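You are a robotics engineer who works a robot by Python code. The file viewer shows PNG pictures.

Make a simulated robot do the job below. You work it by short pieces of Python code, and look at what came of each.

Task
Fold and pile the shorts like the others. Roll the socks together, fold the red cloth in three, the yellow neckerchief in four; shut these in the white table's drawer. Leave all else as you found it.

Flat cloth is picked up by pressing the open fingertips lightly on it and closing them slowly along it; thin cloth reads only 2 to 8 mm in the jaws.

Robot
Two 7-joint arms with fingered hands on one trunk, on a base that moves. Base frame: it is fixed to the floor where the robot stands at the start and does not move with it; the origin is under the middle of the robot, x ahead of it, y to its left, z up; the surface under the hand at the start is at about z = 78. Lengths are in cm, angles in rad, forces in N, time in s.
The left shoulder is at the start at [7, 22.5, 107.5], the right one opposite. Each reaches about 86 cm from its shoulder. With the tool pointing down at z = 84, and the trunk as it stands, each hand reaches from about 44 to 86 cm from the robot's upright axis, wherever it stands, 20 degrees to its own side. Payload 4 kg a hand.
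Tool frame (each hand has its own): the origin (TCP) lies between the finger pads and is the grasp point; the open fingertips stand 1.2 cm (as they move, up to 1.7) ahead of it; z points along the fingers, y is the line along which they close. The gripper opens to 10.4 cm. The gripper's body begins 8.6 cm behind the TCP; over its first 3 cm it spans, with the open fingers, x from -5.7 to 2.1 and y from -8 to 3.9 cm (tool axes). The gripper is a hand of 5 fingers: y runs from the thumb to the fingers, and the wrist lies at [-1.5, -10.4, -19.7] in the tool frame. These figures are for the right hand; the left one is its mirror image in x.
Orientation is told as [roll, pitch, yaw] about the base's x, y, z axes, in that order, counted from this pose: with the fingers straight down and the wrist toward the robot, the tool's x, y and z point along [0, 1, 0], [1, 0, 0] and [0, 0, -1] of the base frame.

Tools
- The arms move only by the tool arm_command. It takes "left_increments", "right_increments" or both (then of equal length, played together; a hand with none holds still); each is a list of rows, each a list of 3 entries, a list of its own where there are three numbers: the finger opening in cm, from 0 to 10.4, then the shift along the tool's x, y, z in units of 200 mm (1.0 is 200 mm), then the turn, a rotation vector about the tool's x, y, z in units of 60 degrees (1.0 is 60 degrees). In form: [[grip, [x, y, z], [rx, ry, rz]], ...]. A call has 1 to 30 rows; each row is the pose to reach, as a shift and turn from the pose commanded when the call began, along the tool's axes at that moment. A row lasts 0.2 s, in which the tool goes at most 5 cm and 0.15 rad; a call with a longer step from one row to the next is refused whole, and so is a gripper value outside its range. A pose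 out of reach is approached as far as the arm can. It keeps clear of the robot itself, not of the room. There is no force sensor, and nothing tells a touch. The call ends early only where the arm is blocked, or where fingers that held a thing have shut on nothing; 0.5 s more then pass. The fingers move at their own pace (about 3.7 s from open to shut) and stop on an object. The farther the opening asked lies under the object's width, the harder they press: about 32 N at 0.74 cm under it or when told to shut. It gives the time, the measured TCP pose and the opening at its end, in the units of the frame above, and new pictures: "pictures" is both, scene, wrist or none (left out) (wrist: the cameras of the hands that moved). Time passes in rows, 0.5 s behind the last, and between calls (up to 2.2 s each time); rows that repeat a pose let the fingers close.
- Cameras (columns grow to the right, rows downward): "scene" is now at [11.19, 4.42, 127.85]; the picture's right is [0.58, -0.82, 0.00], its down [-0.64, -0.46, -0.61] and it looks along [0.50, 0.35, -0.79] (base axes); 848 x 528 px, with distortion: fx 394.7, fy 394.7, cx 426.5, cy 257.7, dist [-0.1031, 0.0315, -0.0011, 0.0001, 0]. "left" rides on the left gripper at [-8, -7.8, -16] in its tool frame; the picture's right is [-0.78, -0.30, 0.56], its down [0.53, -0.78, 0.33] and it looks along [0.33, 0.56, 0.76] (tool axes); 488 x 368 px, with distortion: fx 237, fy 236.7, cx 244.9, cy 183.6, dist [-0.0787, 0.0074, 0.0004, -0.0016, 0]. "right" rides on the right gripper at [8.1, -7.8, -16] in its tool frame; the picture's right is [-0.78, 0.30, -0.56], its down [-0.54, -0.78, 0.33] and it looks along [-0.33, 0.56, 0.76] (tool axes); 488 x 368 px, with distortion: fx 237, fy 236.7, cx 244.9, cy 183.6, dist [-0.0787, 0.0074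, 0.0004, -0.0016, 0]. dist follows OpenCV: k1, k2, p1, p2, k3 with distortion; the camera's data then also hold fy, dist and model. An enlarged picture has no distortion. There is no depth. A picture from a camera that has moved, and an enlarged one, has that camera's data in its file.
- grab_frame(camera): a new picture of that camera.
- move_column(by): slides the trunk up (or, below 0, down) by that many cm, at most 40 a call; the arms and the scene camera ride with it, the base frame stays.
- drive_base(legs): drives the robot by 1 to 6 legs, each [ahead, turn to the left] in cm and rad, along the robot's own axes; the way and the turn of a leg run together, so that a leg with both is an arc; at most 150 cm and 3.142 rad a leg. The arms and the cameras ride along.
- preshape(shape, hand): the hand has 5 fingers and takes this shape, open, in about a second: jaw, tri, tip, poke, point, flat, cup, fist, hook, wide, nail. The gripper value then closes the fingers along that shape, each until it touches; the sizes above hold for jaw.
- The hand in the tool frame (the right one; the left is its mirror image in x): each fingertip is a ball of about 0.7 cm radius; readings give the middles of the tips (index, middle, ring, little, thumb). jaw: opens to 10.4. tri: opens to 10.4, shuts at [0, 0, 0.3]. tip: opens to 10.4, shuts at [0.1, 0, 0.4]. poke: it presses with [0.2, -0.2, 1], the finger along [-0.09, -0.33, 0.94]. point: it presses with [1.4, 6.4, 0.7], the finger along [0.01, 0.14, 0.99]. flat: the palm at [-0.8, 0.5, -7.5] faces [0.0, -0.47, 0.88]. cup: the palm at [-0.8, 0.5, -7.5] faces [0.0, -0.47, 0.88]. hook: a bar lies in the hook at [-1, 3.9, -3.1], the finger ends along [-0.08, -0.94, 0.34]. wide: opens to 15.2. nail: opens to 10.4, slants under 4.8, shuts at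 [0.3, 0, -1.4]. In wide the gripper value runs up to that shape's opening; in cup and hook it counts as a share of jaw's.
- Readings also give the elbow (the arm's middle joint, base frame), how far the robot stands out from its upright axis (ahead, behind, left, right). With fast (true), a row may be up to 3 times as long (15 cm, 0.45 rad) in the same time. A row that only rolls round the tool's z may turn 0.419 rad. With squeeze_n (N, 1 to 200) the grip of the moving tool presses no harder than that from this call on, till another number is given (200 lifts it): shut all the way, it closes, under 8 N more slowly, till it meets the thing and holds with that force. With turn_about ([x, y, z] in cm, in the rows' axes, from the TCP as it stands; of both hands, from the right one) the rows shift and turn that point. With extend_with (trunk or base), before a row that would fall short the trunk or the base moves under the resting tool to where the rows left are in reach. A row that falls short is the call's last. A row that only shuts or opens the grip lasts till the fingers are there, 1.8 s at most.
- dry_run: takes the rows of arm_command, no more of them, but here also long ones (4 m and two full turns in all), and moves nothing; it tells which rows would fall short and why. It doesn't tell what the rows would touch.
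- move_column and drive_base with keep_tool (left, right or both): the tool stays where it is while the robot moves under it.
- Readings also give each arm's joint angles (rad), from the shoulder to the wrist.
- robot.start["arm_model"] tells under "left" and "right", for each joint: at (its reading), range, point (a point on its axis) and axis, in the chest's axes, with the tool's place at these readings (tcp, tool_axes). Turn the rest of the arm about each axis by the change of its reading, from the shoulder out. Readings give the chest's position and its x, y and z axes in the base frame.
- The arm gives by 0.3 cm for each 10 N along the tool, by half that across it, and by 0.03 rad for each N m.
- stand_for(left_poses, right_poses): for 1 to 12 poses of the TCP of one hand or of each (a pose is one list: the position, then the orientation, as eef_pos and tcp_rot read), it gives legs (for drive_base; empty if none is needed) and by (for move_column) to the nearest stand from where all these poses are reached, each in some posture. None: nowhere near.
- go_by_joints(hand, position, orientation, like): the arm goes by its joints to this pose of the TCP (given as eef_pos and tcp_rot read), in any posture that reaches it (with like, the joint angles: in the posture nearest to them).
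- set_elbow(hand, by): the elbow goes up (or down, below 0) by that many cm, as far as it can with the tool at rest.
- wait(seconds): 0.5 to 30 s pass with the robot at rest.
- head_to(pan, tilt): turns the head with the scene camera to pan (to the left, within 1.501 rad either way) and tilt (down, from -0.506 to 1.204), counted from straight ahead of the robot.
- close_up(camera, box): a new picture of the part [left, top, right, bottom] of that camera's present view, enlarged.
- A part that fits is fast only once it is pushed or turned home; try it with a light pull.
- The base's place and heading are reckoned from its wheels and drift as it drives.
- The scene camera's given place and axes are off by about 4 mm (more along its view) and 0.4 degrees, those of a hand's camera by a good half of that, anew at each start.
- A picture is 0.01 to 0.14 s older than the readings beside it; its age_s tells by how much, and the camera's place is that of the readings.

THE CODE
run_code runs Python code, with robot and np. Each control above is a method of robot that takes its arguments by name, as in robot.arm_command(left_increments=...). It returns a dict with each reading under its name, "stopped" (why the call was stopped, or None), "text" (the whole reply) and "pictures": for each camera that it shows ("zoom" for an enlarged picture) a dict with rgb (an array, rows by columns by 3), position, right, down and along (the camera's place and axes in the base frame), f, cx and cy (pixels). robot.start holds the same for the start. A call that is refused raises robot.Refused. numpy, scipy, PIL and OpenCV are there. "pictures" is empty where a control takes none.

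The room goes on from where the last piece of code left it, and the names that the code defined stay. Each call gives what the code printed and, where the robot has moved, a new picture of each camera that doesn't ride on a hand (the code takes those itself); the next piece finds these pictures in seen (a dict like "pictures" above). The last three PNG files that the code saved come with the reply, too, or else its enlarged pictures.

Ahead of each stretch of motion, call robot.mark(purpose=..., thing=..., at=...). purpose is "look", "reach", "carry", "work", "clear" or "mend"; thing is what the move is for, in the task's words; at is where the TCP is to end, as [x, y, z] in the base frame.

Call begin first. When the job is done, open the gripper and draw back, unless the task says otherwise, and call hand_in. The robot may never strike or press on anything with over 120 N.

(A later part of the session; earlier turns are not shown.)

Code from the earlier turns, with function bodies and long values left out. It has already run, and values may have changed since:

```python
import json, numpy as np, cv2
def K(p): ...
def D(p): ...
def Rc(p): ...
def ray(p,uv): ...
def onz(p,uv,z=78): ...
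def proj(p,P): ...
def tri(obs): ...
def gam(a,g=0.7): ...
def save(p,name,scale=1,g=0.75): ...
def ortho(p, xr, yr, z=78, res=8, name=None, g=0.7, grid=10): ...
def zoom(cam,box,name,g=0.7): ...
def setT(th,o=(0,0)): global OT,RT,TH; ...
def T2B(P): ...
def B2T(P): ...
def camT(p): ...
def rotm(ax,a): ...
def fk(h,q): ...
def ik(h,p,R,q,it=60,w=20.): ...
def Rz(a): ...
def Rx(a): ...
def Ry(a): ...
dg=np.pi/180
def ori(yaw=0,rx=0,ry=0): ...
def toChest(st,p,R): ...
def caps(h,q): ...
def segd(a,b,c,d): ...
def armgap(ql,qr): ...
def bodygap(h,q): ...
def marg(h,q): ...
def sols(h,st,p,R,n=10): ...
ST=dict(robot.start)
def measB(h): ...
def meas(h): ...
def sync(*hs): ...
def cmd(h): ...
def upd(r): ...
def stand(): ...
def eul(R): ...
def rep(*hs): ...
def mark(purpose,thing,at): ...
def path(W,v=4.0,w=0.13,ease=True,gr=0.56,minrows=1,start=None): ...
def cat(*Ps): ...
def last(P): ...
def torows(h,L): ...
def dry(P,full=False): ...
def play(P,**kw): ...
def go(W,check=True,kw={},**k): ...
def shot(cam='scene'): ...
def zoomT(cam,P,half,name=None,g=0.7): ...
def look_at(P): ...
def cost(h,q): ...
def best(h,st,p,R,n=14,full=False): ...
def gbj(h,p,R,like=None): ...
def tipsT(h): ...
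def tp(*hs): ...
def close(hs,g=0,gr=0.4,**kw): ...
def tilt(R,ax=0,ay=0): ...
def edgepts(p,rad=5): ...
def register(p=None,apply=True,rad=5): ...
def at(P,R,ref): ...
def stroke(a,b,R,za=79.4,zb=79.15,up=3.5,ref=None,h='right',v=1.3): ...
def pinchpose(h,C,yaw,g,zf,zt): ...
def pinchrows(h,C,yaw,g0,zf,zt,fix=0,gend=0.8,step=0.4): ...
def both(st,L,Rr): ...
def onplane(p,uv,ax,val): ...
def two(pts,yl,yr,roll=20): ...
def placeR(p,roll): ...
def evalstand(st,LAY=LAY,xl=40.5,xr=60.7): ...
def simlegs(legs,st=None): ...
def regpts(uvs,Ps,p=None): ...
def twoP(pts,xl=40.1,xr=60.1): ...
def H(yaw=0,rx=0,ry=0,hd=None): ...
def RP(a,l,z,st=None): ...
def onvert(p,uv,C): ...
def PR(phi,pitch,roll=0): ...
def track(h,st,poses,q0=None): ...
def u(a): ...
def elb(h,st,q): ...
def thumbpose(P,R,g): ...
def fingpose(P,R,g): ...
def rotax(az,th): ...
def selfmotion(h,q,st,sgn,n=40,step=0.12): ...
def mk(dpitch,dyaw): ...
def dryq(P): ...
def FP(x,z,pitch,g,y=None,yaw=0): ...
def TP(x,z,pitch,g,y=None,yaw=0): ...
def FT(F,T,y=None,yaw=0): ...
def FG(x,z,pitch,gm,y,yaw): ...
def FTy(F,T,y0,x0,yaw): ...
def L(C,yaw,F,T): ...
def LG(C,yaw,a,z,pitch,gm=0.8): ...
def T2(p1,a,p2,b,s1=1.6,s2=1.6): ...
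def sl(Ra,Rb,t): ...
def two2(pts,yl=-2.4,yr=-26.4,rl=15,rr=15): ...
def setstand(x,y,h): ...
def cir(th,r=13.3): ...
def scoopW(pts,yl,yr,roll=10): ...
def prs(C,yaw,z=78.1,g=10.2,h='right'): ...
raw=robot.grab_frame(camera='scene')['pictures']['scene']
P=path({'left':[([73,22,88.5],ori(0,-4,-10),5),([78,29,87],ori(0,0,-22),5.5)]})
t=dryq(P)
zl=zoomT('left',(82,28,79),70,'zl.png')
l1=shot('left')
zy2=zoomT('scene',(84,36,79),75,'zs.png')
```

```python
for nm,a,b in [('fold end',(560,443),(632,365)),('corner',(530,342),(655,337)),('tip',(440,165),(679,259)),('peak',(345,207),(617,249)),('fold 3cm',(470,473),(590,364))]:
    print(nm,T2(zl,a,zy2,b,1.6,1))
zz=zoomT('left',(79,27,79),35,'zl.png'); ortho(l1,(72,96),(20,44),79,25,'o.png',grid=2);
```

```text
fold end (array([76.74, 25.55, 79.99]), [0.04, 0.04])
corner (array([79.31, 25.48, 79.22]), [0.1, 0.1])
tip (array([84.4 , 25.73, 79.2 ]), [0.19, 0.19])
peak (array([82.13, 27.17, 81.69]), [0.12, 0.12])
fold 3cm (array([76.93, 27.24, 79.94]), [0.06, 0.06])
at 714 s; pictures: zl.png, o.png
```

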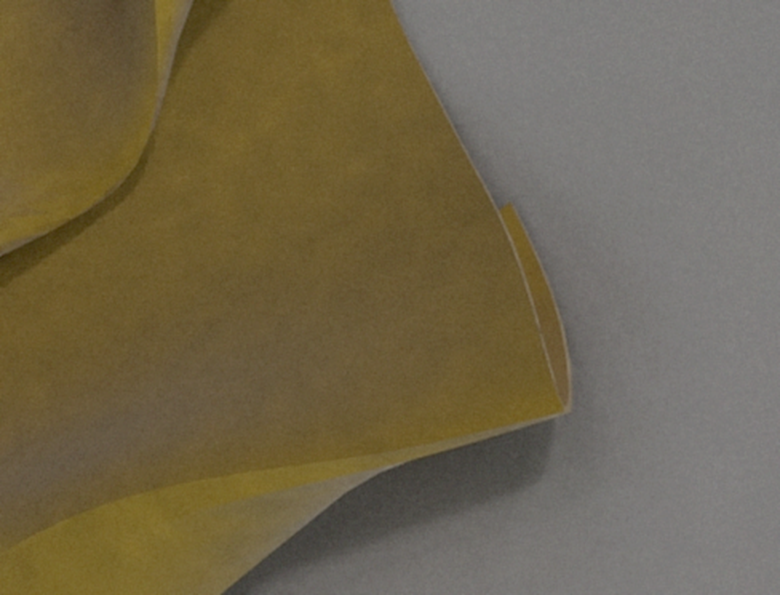

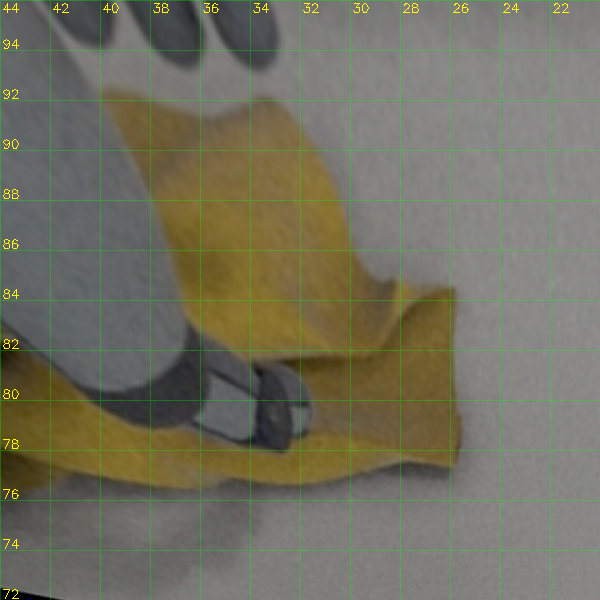

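```python
Cy=(0,27.3)
W={'left':[L(Cy,0,(80.2,82.5),(75.0,81.0)),L(Cy,0,(80.0,79.6),(75.2,78.72))]}
P1=path(W,v=1.6)
P2=path({'left':[L(Cy,0,(79.8,78.95),(76.2,78.66)),L(Cy,0,(79.6,79.05),(77.3,78.66)),LG(Cy,0,79.4,79.2,-16,0.5)]},gr=0.4,ease=False,start=last(P1))
P=cat(P1,P2); P['left']+=[P['left'][-1]]*4
t=dryq(P); print(t)
if 'every row' in t:
    mark('reach','yellow neckerchief',P['left'][-1][0]); play(P); rep('left'); print(tipsT('left').round(1))
    zl=zoomT('left',(79,27,79.5),70,'zl.png')
```

```text
every row is in reach
left at [78.26 27.34 79.43] yaw,rx,ry [  0.    0.  -15.8] err [-0.11  0.04  0.09] 0.003 gap 0.35 q [1.08, 0.55, -1.18, 0.74, 0.9, -0.46, 0.37]
stand (np.float64(-0.57), np.float64(-5.97), np.float64(-0.34), np.float64(115.94)) t 718.4
[[79.5 26.6 79.4]
 [79.4 28.4 79.3]
 [78.7 30.1 79.6]
 [78.6 31.6 80.8]
 [78.4 27.2 79.5]]
at 718 s; pictures: scene, zl.png
```

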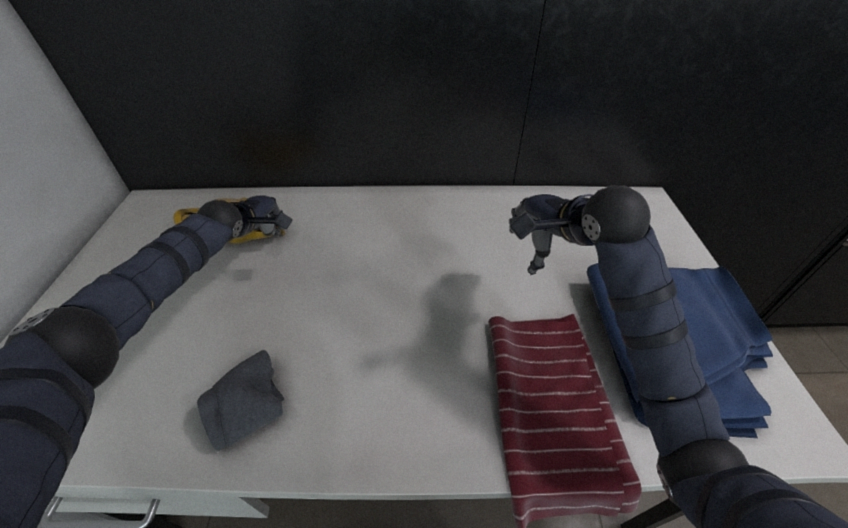

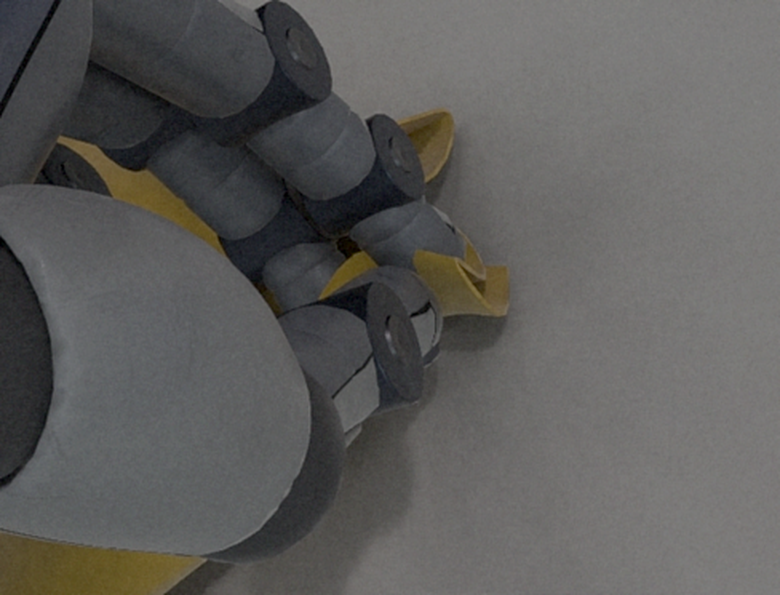

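```python
W={'left':[([77.5,25.5,87],ori(0,-3,-22)),([70,15,106],ori(0,-12,-30)),([58,2,126],ori(0,-25,-42))],
   'right':[([59,-23,92],ori(8,12,-10),6),([58,-24,93],ori(4,30,-12),5),([56,-25,95],ori(0,50,-15),4)]}
P=path(W,v=3.5); t=dryq(P); print(t)
if 'every row' in t: mark('work','yellow neckerchief',[58,2,126]); play(P)
rep()
upd(robot.head_to(pan=0.05,tilt=0.62))
z1=zoomT('scene',(58,3,102),190,'zs.png'); r1=shot('right'); save(r1,'r.png',1.6); l1=shot('left'); save(l1,'l.png',1.6)
```

```text
every row is in reach
left at [ 57.88   1.99 126.13] yaw,rx,ry [  0.1 -25.2 -42.2] err [-0.12 -0.01  0.13] 0.005 gap 0.35 q [1.42, 0.68, -0.82, 2.08, 0.65, -1.26, 1.17]
right at [ 55.87 -25.07  95.06] yaw,rx,ry [ -0.1  49.9 -15.2] err [-0.13 -0.07  0.06] 0.003 gap 3.98 q [0.3, 0.24, 0.21, 1.9, 1.04, -1.29, 0.23]
stand (np.float64(-0.57), np.float64(-5.99), np.float64(-0.34), np.float64(116.05)) t 722.7
at 725 s; pictures: scene, zs.png, r.png, l.png
```

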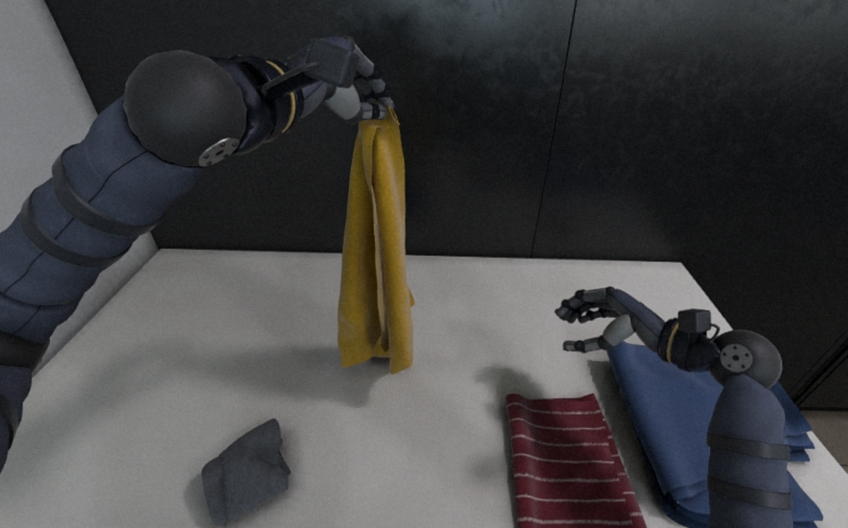

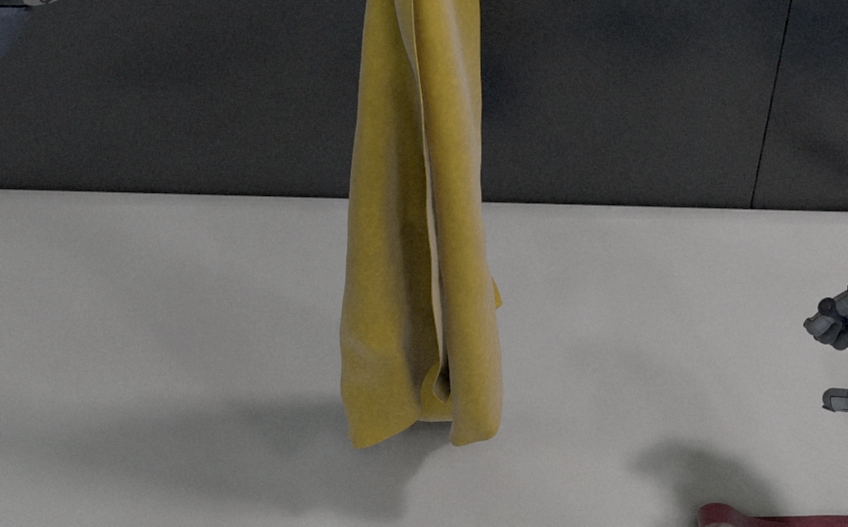

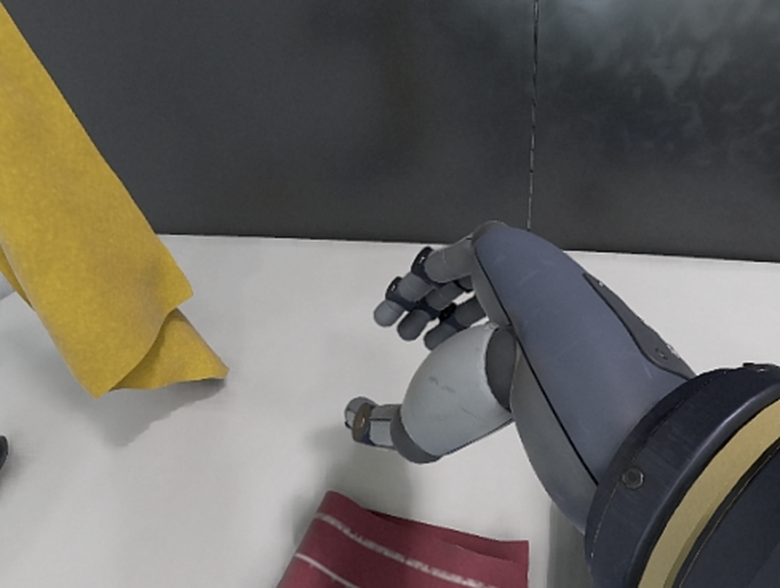

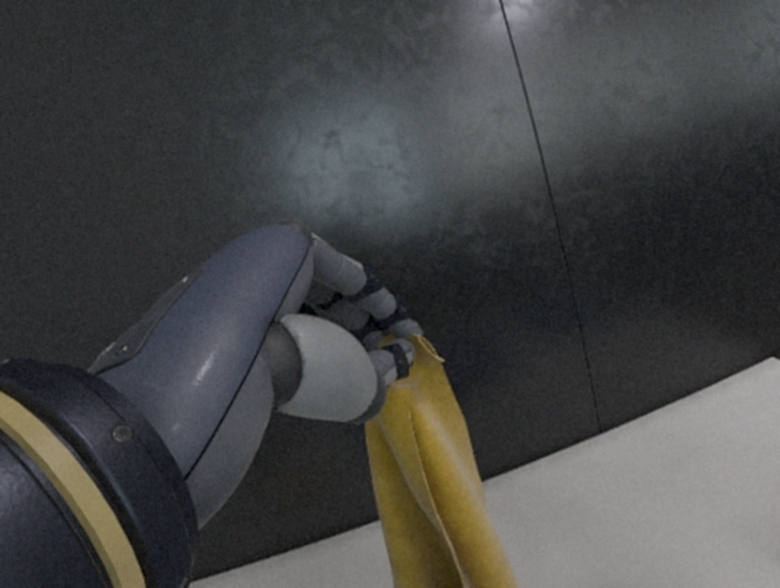

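```python
X,e=T2(z1,(501,303),r1,(191,295),1,1.6); print(X,e)
X2,e=T2(z1,(455,445),r1,(100,397),1,1.6); print(X2,e)
print('lowest',onz(r1,[np.array((227,375))/1.6],78.5))
zs=zoomT('scene',(58,1,92),70,'zs.png'); zr=zoomT('right',X+[-2,0,0],75,'zr.png'); zl=zoomT('left',(58,1,122),60,'zl.png')
```

```text
[63.91 -1.12 91.78] [0.91, 0.91]
[52.93  1.46 88.17] [0.47, 0.47]
lowest [63.85738213  1.4319866  78.5       ]
at 727 s; pictures: zs.png, zr.png, zl.png
```

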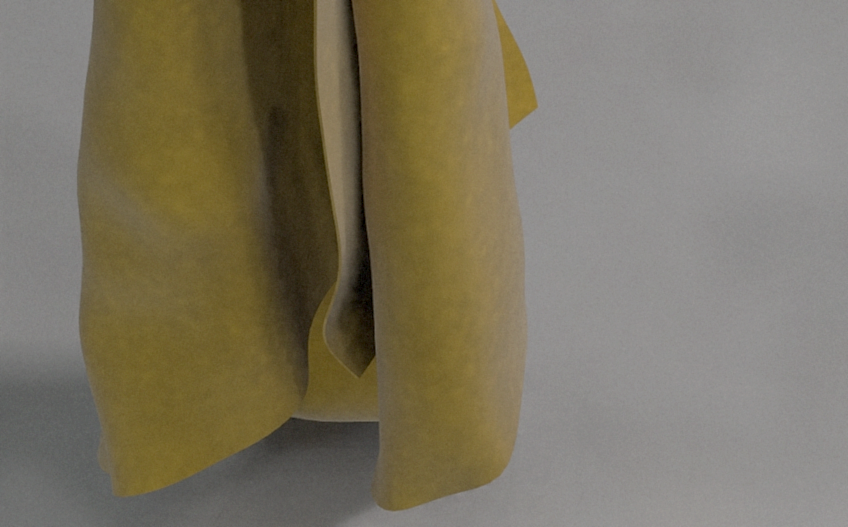

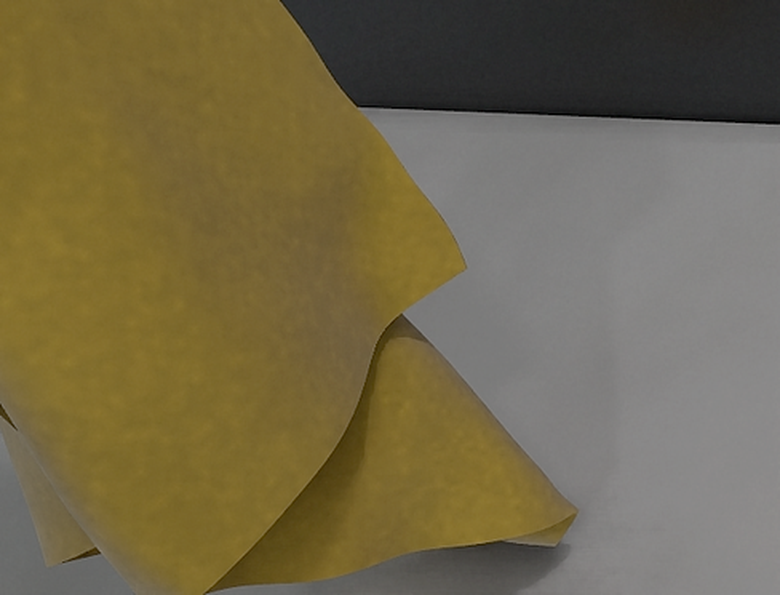

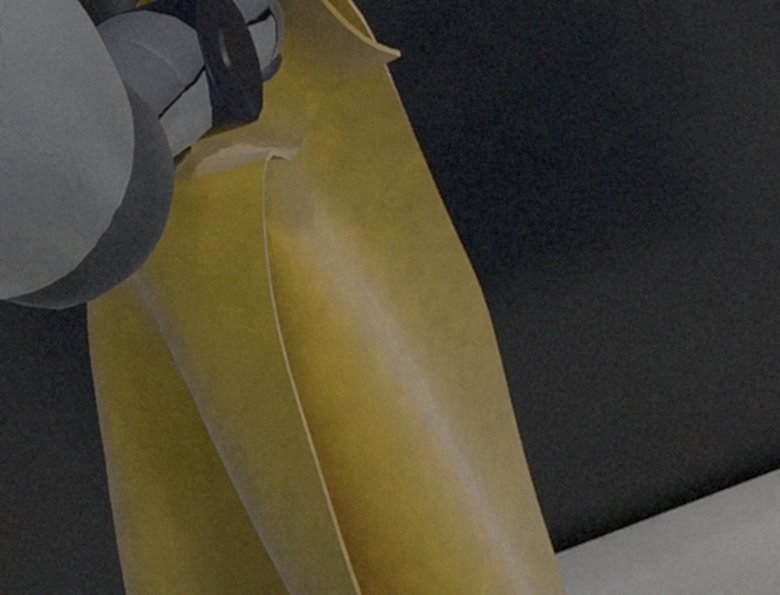

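```python
print('B',T2(zs,(537,106),zr,(467,268),1))
for b in [(450,279),(430,293),(410,307),(390,322),(372,360)]: print('bottom',b,T2(zs,(511,129),zr,b,1))
for b in [(450,225),(430,195),(400,155),(370,120),(345,92),(320,55)]: print('up',b,T2(zs,(497,3),zr,b,1),T2(zs,(520,52),zr,b,1))
print('roll bottom',T2(zs,(500,478),zr,(205,593),1))
print(zs['position'],zr['position'])
```

```text
B (array([63.95, -1.5 , 91.98]), [0.3, 0.3])
bottom (450, 279) (array([63.63, -0.76, 91.53]), [0.16, 0.16])
bottom (430, 293) (array([62.97, -0.81, 91.79]), [0.42, 0.42])
bottom (410, 307) (array([62.32, -0.87, 92.05]), [0.67, 0.67])
bottom (390, 322) (array([61.67, -0.93, 92.3 ]), [0.92, 0.92])
bottom (372, 360) (array([60.9 , -1.05, 92.24]), [1.51, 1.51])
up (450, 225) (array([65.56, -0.18, 93.42]), [1.13, 1.13]) (array([64.6 , -0.96, 93.29]), [0.44, 0.44])
up (430, 195) (array([65.16, -0.24, 94.32]), [0.71, 0.71]) (array([64.18, -1.04, 94.21]), [0.03, 0.03])
up (400, 155) (array([64.5 , -0.37, 95.56]), [0.18, 0.18]) (array([63.51, -1.18, 95.45]), [0.46, 0.46])
up (370, 120) (array([63.83, -0.51, 96.66]), [0.24, 0.24]) (array([62.83, -1.33, 96.56]), [0.86, 0.86])
up (345, 92) (array([63.27, -0.63, 97.53]), [0.55, 0.55]) (array([62.29, -1.46, 97.42]), [1.15, 1.15])
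up (320, 55) (array([62.76, -0.8 , 98.49]), [0.96, 0.96]) (array([61.77, -1.63, 98.38]), [1.54, 1.54])
roll bottom (array([53.04, -1.25, 89.04]), [0.11, 0.11])
[ 13.30462607  -5.5945946  138.77      ] [ 43.97857836 -32.06350373 108.92      ]
at 727 s; pictures: none, as the robot has not moved
```

```python
RLh=Rz(-65*dg)@ori(0,-22,-36)
RB=ori(0,68,-12)
W={'left':[([57.5,2,127.5],Rz(-32*dg)@ori(0,-24,-40)),([57,2,128.5],RLh)],'right':[([56,-21,96],ori(0,60,-14),4),([56.5,-16,96.5],RB,4)]}
P=path(W,v=3,w=0.1); t=dryq(P); print(t)
for h in P:
    tr=track(h,stand(),[(p,R) for p,R,g in P[h]],ST[h+'_joint angles']); print(h,[ (np.round(q,2).tolist(),round(e,2)) for q,e in tr[::5]+tr[-1:]])
if 'every row' in t: mark('reach','yellow neckerchief',[56.5,-16,96.5]); play(P)
rep()
zs=zoomT('scene',(57,-1,97),80,'zs.png'); zr=zoomT('right',(57,-3,95),90,'zr.png')
```

```text
every row is in reach
left [([1.41, 0.69, -0.81, 2.06, 0.68, -1.23, 1.14], np.float64(0.0)), ([1.4, 0.76, -0.74, 1.83, 1.34, -0.92, 0.54], np.float64(0.01)), ([1.43, 0.61, -0.64, 1.43, 1.92, -1.17, -0.14], np.float64(0.01)), ([1.49, 0.51, -0.63, 1.21, 2.04, -1.36, -0.32], np.float64(0.0))]
right [([0.3, 0.24, 0.2, 1.89, 1.05, -1.28, 0.23], np.float64(0.0)), ([0.3, 0.17, 0.2, 1.87, 1.1, -1.26, 0.26], np.float64(0.01)), ([0.3, 0.09, 0.16, 1.84, 1.11, -1.23, 0.29], np.float64(0.01)), ([0.31, 0.05, 0.14, 1.83, 1.11, -1.21, 0.3], np.float64(0.0))]
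left at [ 56.87   2.05 128.63] yaw,rx,ry [-75.6 -40.8   8.3] err [-0.13  0.05  0.13] 0.005 gap 0.31 q [1.48, 0.5, -0.6, 1.22, 2.02, -1.38, -0.32]
right at [ 56.38 -16.02  96.53] yaw,rx,ry [  0.1  68.  -11.9] err [-0.12 -0.02  0.03] 0.001 gap 3.98 q [0.29, 0.22, 0.01, 1.83, 1.19, -1.05, 0.38]
stand (np.float64(-0.55), np.float64(-5.98), np.float64(-0.34), np.float64(115.95)) t 729.6
at 731 s; pictures: scene, zs.png, zr.png
```

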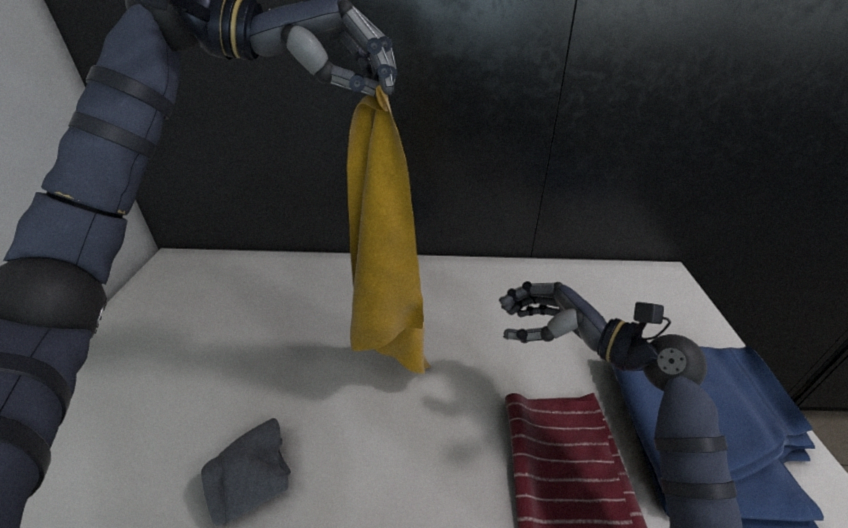

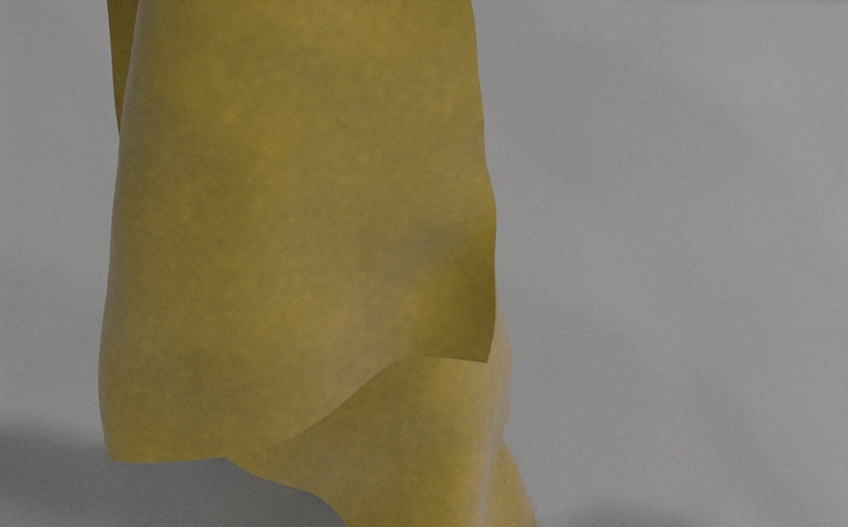

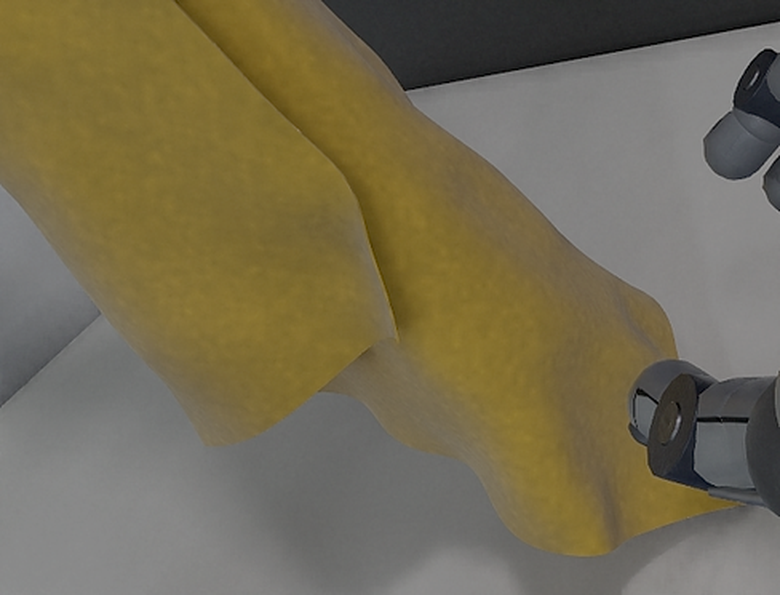

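```python
print('B',T2(zs,(487,362),zr,(397,340),1))
print('kink',T2(zs,(496,205),zr,(348,182),1))
for b in [(300,130),(260,90),(220,45)]: print('up',b,T2(zs,(484,130),zr,b,1),T2(zs,(477,50),zr,b,1))
print('left bottom',T2(zs,(115,461),zr,(207,445),1))
for b in [(370,350),(345,372),(325,390)]: print('bottom hem',b,T2(zs,(400,358),zr,b,1))
for x in (58,60,62): print(x,'roll right silhouette',onplane(zs,[(497,300),(510,360),(505,430)],0,x).tolist())
for y in (-3,-1,1): print(y,'roll far silhouette',onplane(zr,np.array([(410,100),(490,165),(580,255)])/1.6,1,y).tolist())
```

```text
B (array([55.96, -2.73, 94.15]), [0.07, 0.07])
kink (array([57.88, -2.9 , 98.57]), [0.09, 0.09])
up (300, 130) (array([ 58.22,  -2.52, 100.66]), [0.41, 0.41]) (array([ 59.07,  -2.2 , 101.45]), [1.53, 1.53])
up (260, 90) (array([ 57.7 ,  -2.62, 101.79]), [0.13, 0.13]) (array([ 58.61,  -2.24, 102.53]), [0.97, 0.97])
up (220, 45) (array([ 57.21,  -2.78, 102.92]), [0.69, 0.69]) (array([ 58.17,  -2.33, 103.61]), [0.37, 0.37])
left bottom (array([53.37,  8.  , 91.68]), [0.44, 0.44])
bottom hem (370, 350) (array([56.37, -0.12, 93.4 ]), [0.32, 0.32])
bottom hem (345, 372) (array([55.54, -0.24, 93.87]), [0.6, 0.6])
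bottom hem (325, 390) (array([54.9 , -0.35, 94.23]), [0.81, 0.81])
58 roll right silhouette [[58.0, -2.91, 94.77], [58.0, -3.3, 92.24], [58.0, -3.13, 89.1]]
60 roll right silhouette [[60.0, -2.79, 92.81], [60.0, -3.19, 90.16], [60.0, -3.02, 86.88]]
62 roll right silhouette [[62.0, -2.67, 90.85], [62.0, -3.09, 88.09], [62.0, -2.91, 84.66]]
-3 roll far silhouette [[60.86, -3.0, 98.94], [61.67, -3.0, 95.56], [62.33, -3.0, 90.71]]
-1 roll far silhouette [[62.07, -1.0, 98.2], [62.95, -1.0, 94.55], [63.66, -1.0, 89.31]]
1 roll far silhouette [[63.28, 1.0, 97.46], [64.22, 1.0, 93.54], [64.99, 1.0, 87.91]]
at 731 s; pictures: none, as the robot has not moved
```

```python
RB=Rz(-14*dg)@ori(0,76,-6)
P1=path({'right':[fingpose([57.6,-6.5,96.0],RB,2.6)]},v=2.5)
P2=path({'right':[fingpose([57.9,-3,96.0],RB,2.5),fingpose([58.0,-0.6,96.0],RB,2.4)]},v=1.1,start=last(P1))
P=cat(P1,P2); t=dryq(P); print(t)
if 'every row' in t: mark('reach','yellow neckerchief',P['right'][-1][0]); play(P)
rep('right'); print(tipsT('right').round(1))
zs=zoomT('scene',(57,-1,96),60,'zs.png'); zr=zoomT('right',(57,-1,96),70,'zr.png')
```

```text
every row is in reach
right at [55.96 -0.54 95.94] yaw,rx,ry [-42.9  69.5 -47.4] err [-0.1  -0.01  0.04] 0.005 gap 2.11 q [0.29, 0.14, -0.51, 1.9, 0.39, -0.63, 1.25]
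stand (np.float64(-0.56), np.float64(-5.97), np.float64(-0.34), np.float64(115.88)) t 734.6
[[57.6 -0.3 96.6]
 [57.9 -0.9 95. ]
 [57.7 -1.6 93.5]
 [57.6 -3.2 92.3]
 [54.7  0.1 95.9]]
at 735 s; pictures: scene, zs.png, zr.png
```

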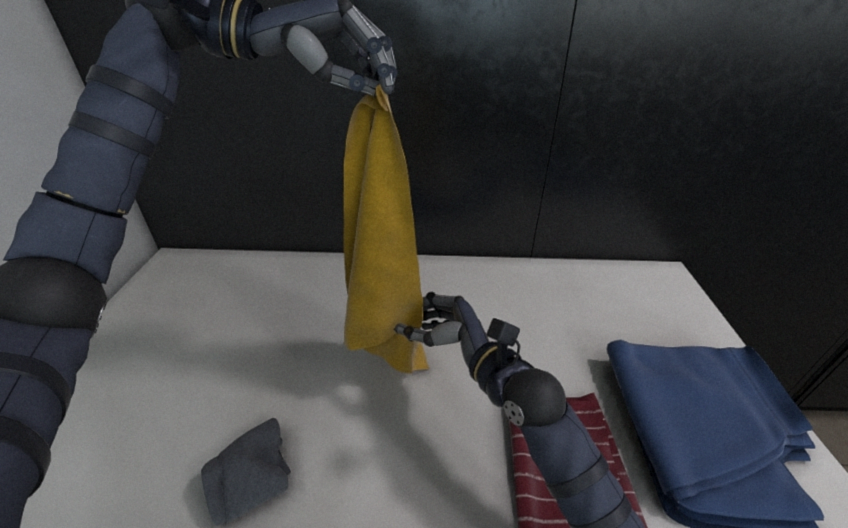

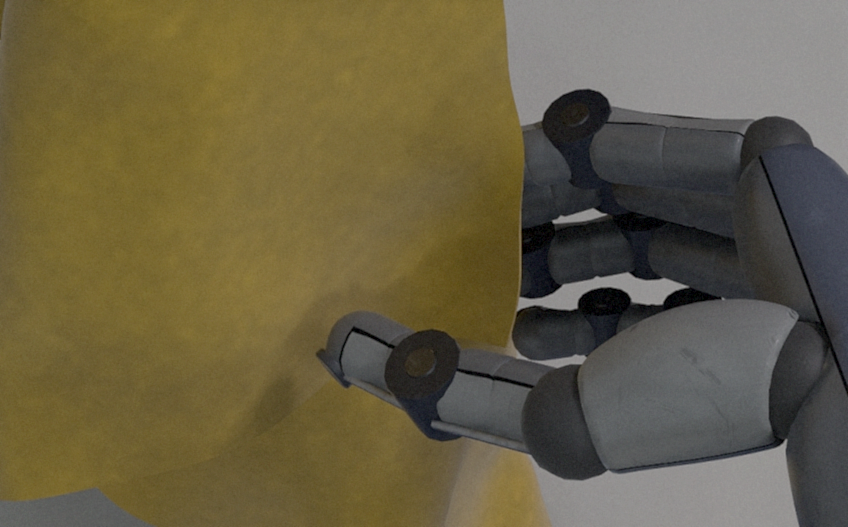

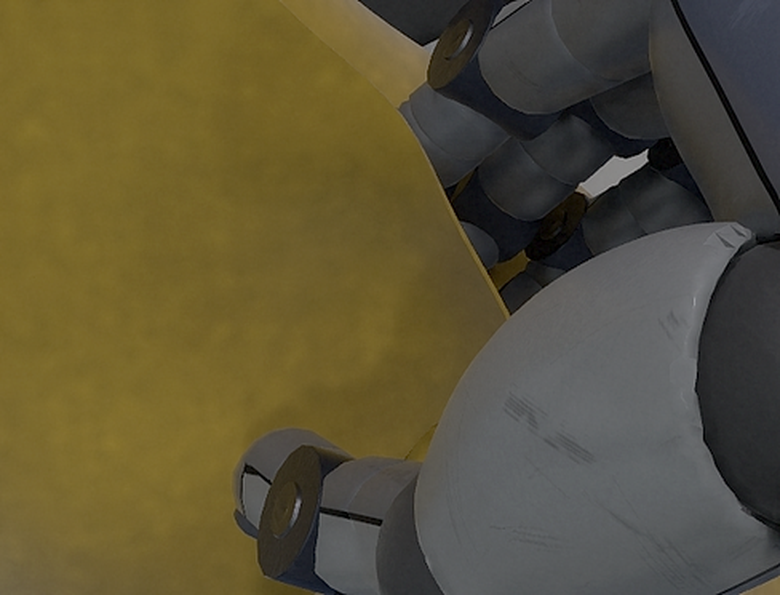

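```python
pe=fingpose([57.3,-0.9,96.0],RB,0.4)
P=path({'right':[(pe[0],RB,0)]},gr=0.5,ease=False); P['right']+=[P['right'][-1]]*3
mark('reach','yellow neckerchief',pe[0]); play(P); rep('right'); print(np.linalg.norm(cmd('left')[0]-cmd('right')[0]))
zr=zoomT('right',(57,-1,96),70,'zr.png')
def LY(x,y,z,pit,roll,yaw=90): return ([x,y,z],Rz(yaw*dg)@ori(0,roll,pit))
for legs in ([[-15,0.7]],[[-20,0.9]],[[-25,0.9]],[[-20,1.15]],[[-28,1.15]],[[-30,1.4]],[[-20,1.4]]):
    x,y,h=simlegs(legs); st=(x,y,h,116)
    print('    ',[both(st,LY(24.5,Y_,z_,p_,-r_,yl),LY(57.5,Y_,z_,p_,r_,yr)) for Y_,z_,p_,r_,yl,yr in [(8,117,-35,25,80,80),(-12,97,-15,20,80,80),(6,80.5,15,10,80,80)]])
```

```text
right at [56.22 -1.05 96.1 ] yaw,rx,ry [-42.7  69.6 -47.1] err [-0.11  0.03  0.09] 0.006 gap 0.0 q [0.33, 0.22, -0.56, 1.9, 0.37, -0.6, 1.36]
stand (np.float64(-0.56), np.float64(-5.97), np.float64(-0.34), np.float64(115.95)) t 737.5
32.64535517486197
  -> -14.4 -10.9 39.8
     [(0.04, 7.1, 6.0), 'L-', (0.12, 10.8, 16.1)]
  -> -18.0 -14.3 51.2
     [(0.03, 6.2, 7.8), 'L-', (0.15, 8.3, 16.9)]
  -> -22.4 -16.4 51.2
     ['-R', 'L-', '-R']
  -> -16.5 -16.2 65.6
     ['L-', 'L-', 'L-']
  -> -22.9 -20.2 65.6
     ['LR', 'L-', 'LR']
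  -> -21.8 -23.6 79.9
     ['L-', 'L-', 'LR']
  -> -14.7 -17.7 79.9
     ['L-', 'L-', 'L-']
at 738 s; pictures: scene, zr.png
```

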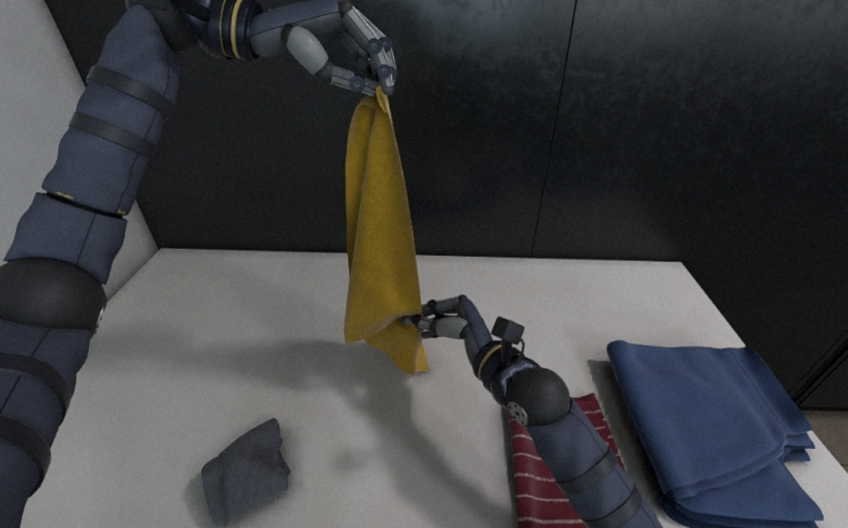

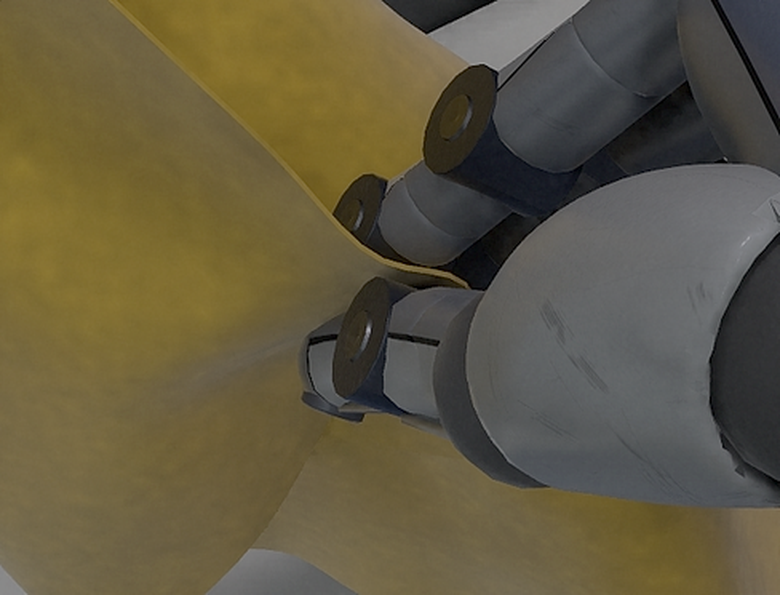

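```python
import time; t0=time.time()
def ev(st,yl,yr):
    out=[]
    for Y_,z_,p_,r_ in [(-12,97,-20,20),(6,80.5,15,10),(8,117,-35,25)]:
        b=both(st,LY(24.5,Y_,z_,p_,-r_,yl),LY(57.2,Y_,z_,p_,r_,yr))
        if isinstance(b,str): return None
        out.append(b)
    return out
for X_ in (-18,-10,-2):
    for Y_ in (-18,-28,-38):
        for h_ in (25,40,55,70):
            o=ev((X_,Y_,h_,116),62,75)
            if o and min(b[0] for b in o)>0.15: print(X_,Y_,h_,o)
print(time.time()-t0)
```

```text
-10 -38 70 [(0.18, 7.0, 7.3), (0.29, 17.7, 22.9), (0.54, 24.6, 19.8)]
-2 -38 70 [(0.21, 6.2, 1.3), (0.45, 18.0, 21.1), (0.42, 25.3, 17.0)]
8.110360860824585
at 738 s; pictures: none, as the robot has not moved
```

```python
pl,Rl=cmd('left'); pr,Rr_=cmd('right'); d0=pr-pl; D0=np.linalg.norm(d0)
RLh=ori(0,-38,-32); RRh=ori(0,18,-32)
WL=[];WR=[]; th0=np.arctan2(-d0[2],-d0[1])
for t in (0.25,0.5,0.75,1.0):
    a=pl+(np.array([56,21.3,123])-pl)*t
    th=(1-t)*th0; dx=(1-t)*d0[0]; Dd=31.8 if t<1 else 32.4
    r_=np.sqrt(Dd**2-dx**2); b=a+[dx,-r_*np.cos(th),-r_*np.sin(th)]
    WL.append((a,sl(Rl,RLh,t))); WR.append((b,sl(Rr_,RRh,t)))
P=path({'left':WL,'right':WR},v=3.5); t=dryq(P); print(t)
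print([round(float(np.linalg.norm(a[0]-b[0])),1) for a,b in zip(P['left'],P['right'])])
for h in P:
    tr=track(h,stand(),[(p,R) for p,R,g in P[h]],ST[h+'_joint angles']); print(h,[ (np.round(q,2).tolist(),round(e,2)) for q,e in tr[::5]+tr[-1:]])
if 'every row' in t:
    mark('work','yellow neckerchief',WR[-1][0]); play(P); rep()
    p=shot(); zoomT('left',cmd('left')[0],80,'zl.png'); zoomT('right',cmd('right')[0],80,'zr.png'); zs=zoomT('scene',(56,5,104),200,'zs.png')
```

```text
every row is in reach
[32.4, 32.1, 31.8, 31.8, 31.8, 31.7, 31.6, 31.8, 32.1, 32.3, 32.4, 32.4]
left [([1.46, 0.53, -0.6, 1.26, 2.01, -1.35, -0.28], np.float64(0.0)), ([1.24, 0.95, -0.54, 1.7, 1.81, -1.01, 0.18], np.float64(0.0)), ([1.1, 1.25, -0.53, 1.91, 1.55, -0.82, 0.62], np.float64(0.0)), ([1.09, 1.27, -0.53, 1.92, 1.54, -0.81, 0.65], np.float64(0.03))]
right [([0.34, 0.24, -0.55, 1.92, 0.36, -0.63, 1.36], np.float64(0.02)), ([0.68, 0.53, -0.53, 2.18, 0.46, -1.16, 1.22], np.float64(0.0)), ([1.3, 0.4, -0.67, 2.07, 0.56, -1.65, 1.04], np.float64(0.0)), ([1.34, 0.38, -0.68, 2.04, 0.56, -1.68, 1.03], np.float64(0.0))]
left at [ 55.82  21.22 123.07] yaw,rx,ry [  0.1 -38.2 -32. ] err [-0.18 -0.08  0.07] 0.003 gap 0.31 q [1.1, 1.28, -0.54, 1.93, 1.54, -0.8, 0.66]
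right at [ 55.77 -10.98 123.13] yaw,rx,ry [  0.   17.9 -31.9] err [-0.23  0.12  0.13] 0.002 gap 0.0 q [1.34, 0.38, -0.68, 2.05, 0.56, -1.68, 1.03]
stand (np.float64(-0.56), np.float64(-5.96), np.float64(-0.35), np.float64(116.0)) t 740.9
at 743 s; pictures: scene, zl.png, zr.png, zs.png
```

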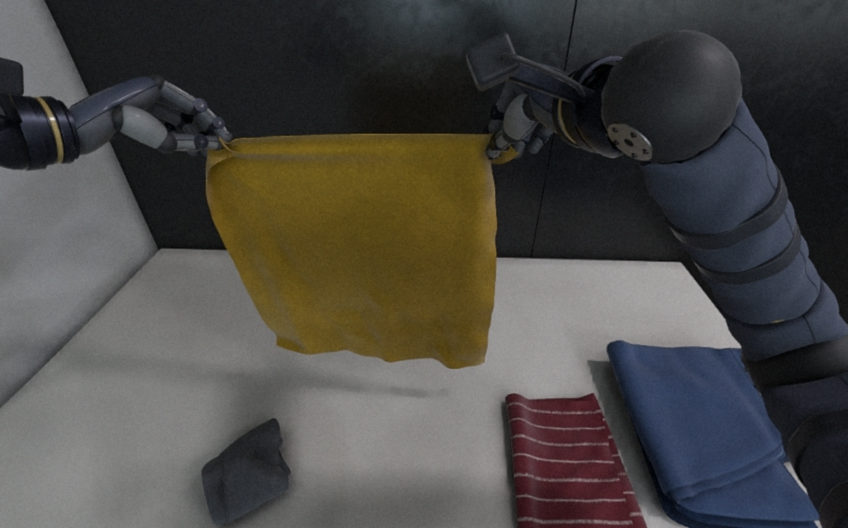

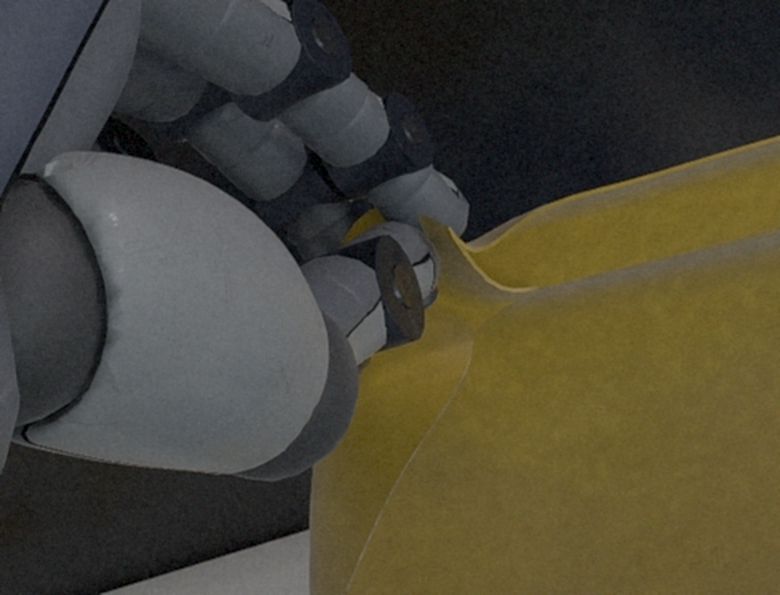

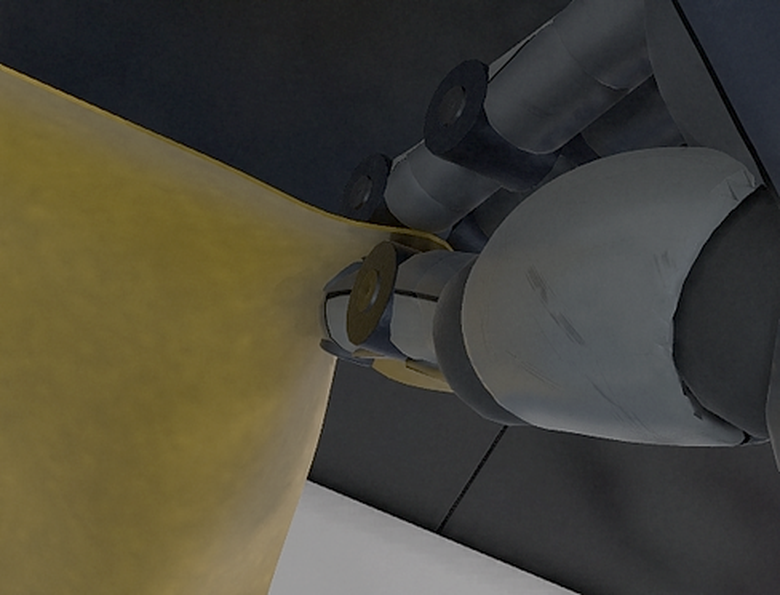

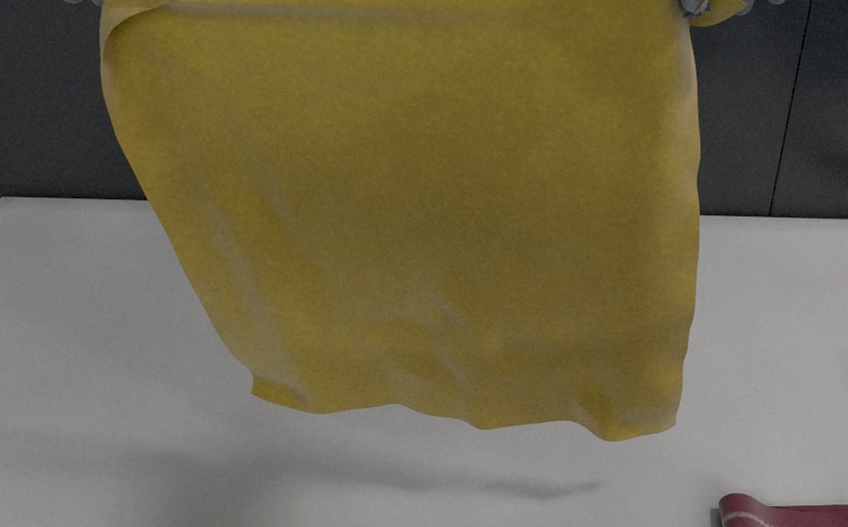

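```python
print(onplane(zs,[(252,393),(400,404),(485,428),(612,440),(676,425),(101,60),(700,150),(175,250),(692,320)],0,56.3))
print(onplane(p,[(235,138),(360,133),(488,134),(517,150)],0,56.5))
l1=shot('left'); r1=shot('right'); save(l1,'l.png',1.6); save(r1,'r.png',1.6); zt=zoomT('scene',(56,-11,121),60,'zs.png')
```

```text
[[ 56.3   21.48  89.3 ]
 [ 56.3    9.37  88.62]
 [ 56.3    2.54  86.02]
 [ 56.3   -8.05  85.1 ]
 [ 56.3  -13.18  87.28]
 [ 56.3   24.04 118.57]
 [ 56.3  -12.43 113.28]
 [ 56.3   23.66 104.05]
 [ 56.3  -13.34  98.91]]
[[ 56.5   18.71 124.15]
 [ 56.5    3.86 124.68]
 [ 56.5  -10.38 124.78]
 [ 56.5  -13.79 123.03]]
at 744 s; pictures: l.png, r.png, zs.png
```

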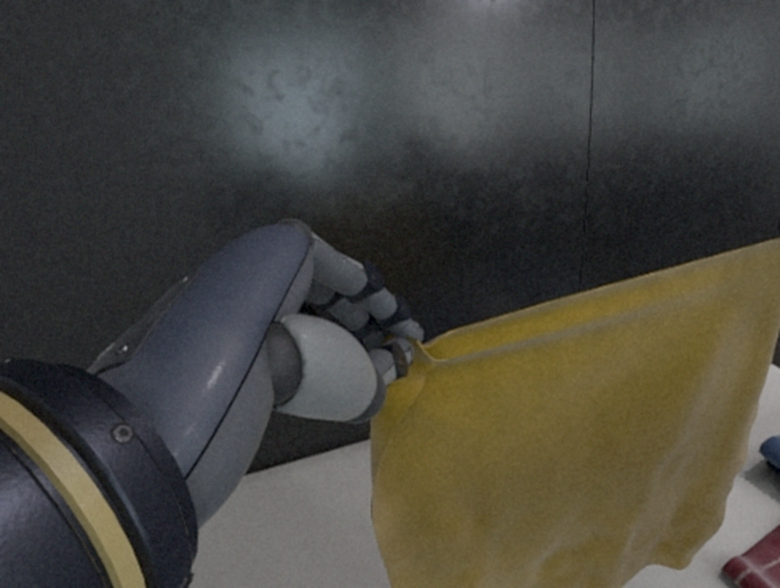

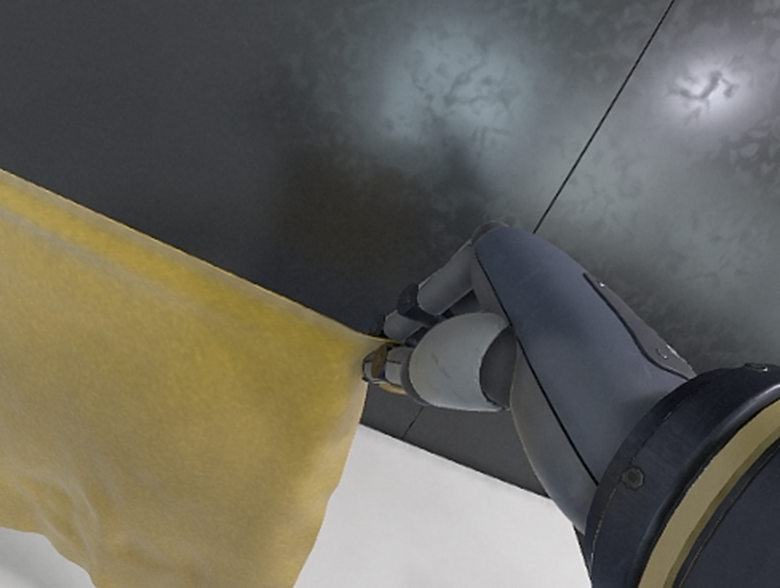

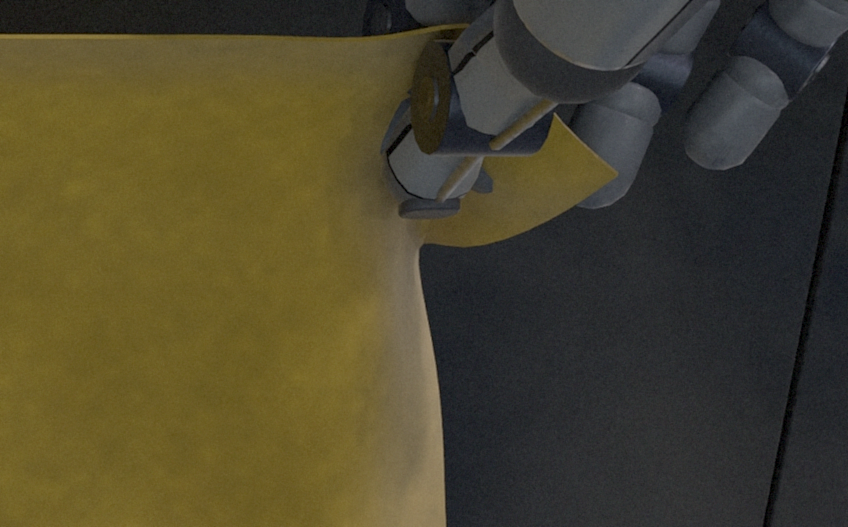

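```python
def twoY(pts,yl=21.3,yr=-11.1): return {'left':[([x,yl,z],ori(0,-rl,p)) for x,z,p,rl,rr in pts],'right':[([x,yr,z],ori(0,rr,p)) for x,z,p,rl,rr in pts]}
P1=path(twoY([(66,121,-34,36,18),(72.5,116.5,-36,34,17)]),v=2.6)
P2=path(twoY([(70.5,112.3,-32,32,16),(63,106.3,-25,30,15),(55,100.3,-18,28,14),(50.5,96.5,-14,26,13)]),v=2.0,start=last(P1))
P=cat(P1,P2); t=dryq(P); print(t)
if 'every row' in t: mark('work','yellow neckerchief',[50.5,21.3,96.5]); play(P)
rep()
upd(robot.head_to(pan=0.05,tilt=0.78)) if 0 else None
zl=shot('left'); zr=shot('right'); save(zl,'l.png',1.6); save(zr,'r.png',1.6)
ortho(zr,(40,80),(-22,32),78.2,14,'o.png',grid=5);
```

```text
every row is in reach
left at [50.35 21.15 96.63] yaw,rx,ry [ -0.2 -26.2 -14.3] err [-0.15 -0.15  0.13] 0.008 gap 0.27 q [0.61, 1.46, -0.75, 2.17, 1.03, -0.56, 1.0]
right at [ 50.39 -10.98  96.67] yaw,rx,ry [ -0.1  12.6 -14.3] err [-0.11  0.12  0.17] 0.009 gap 0.0 q [0.83, 0.48, -0.9, 2.23, 0.33, -1.63, 1.17]
stand (np.float64(-0.59), np.float64(-5.96), np.float64(-0.35), np.float64(115.92)) t 749.6
at 750 s; pictures: scene, l.png, r.png, o.png
```

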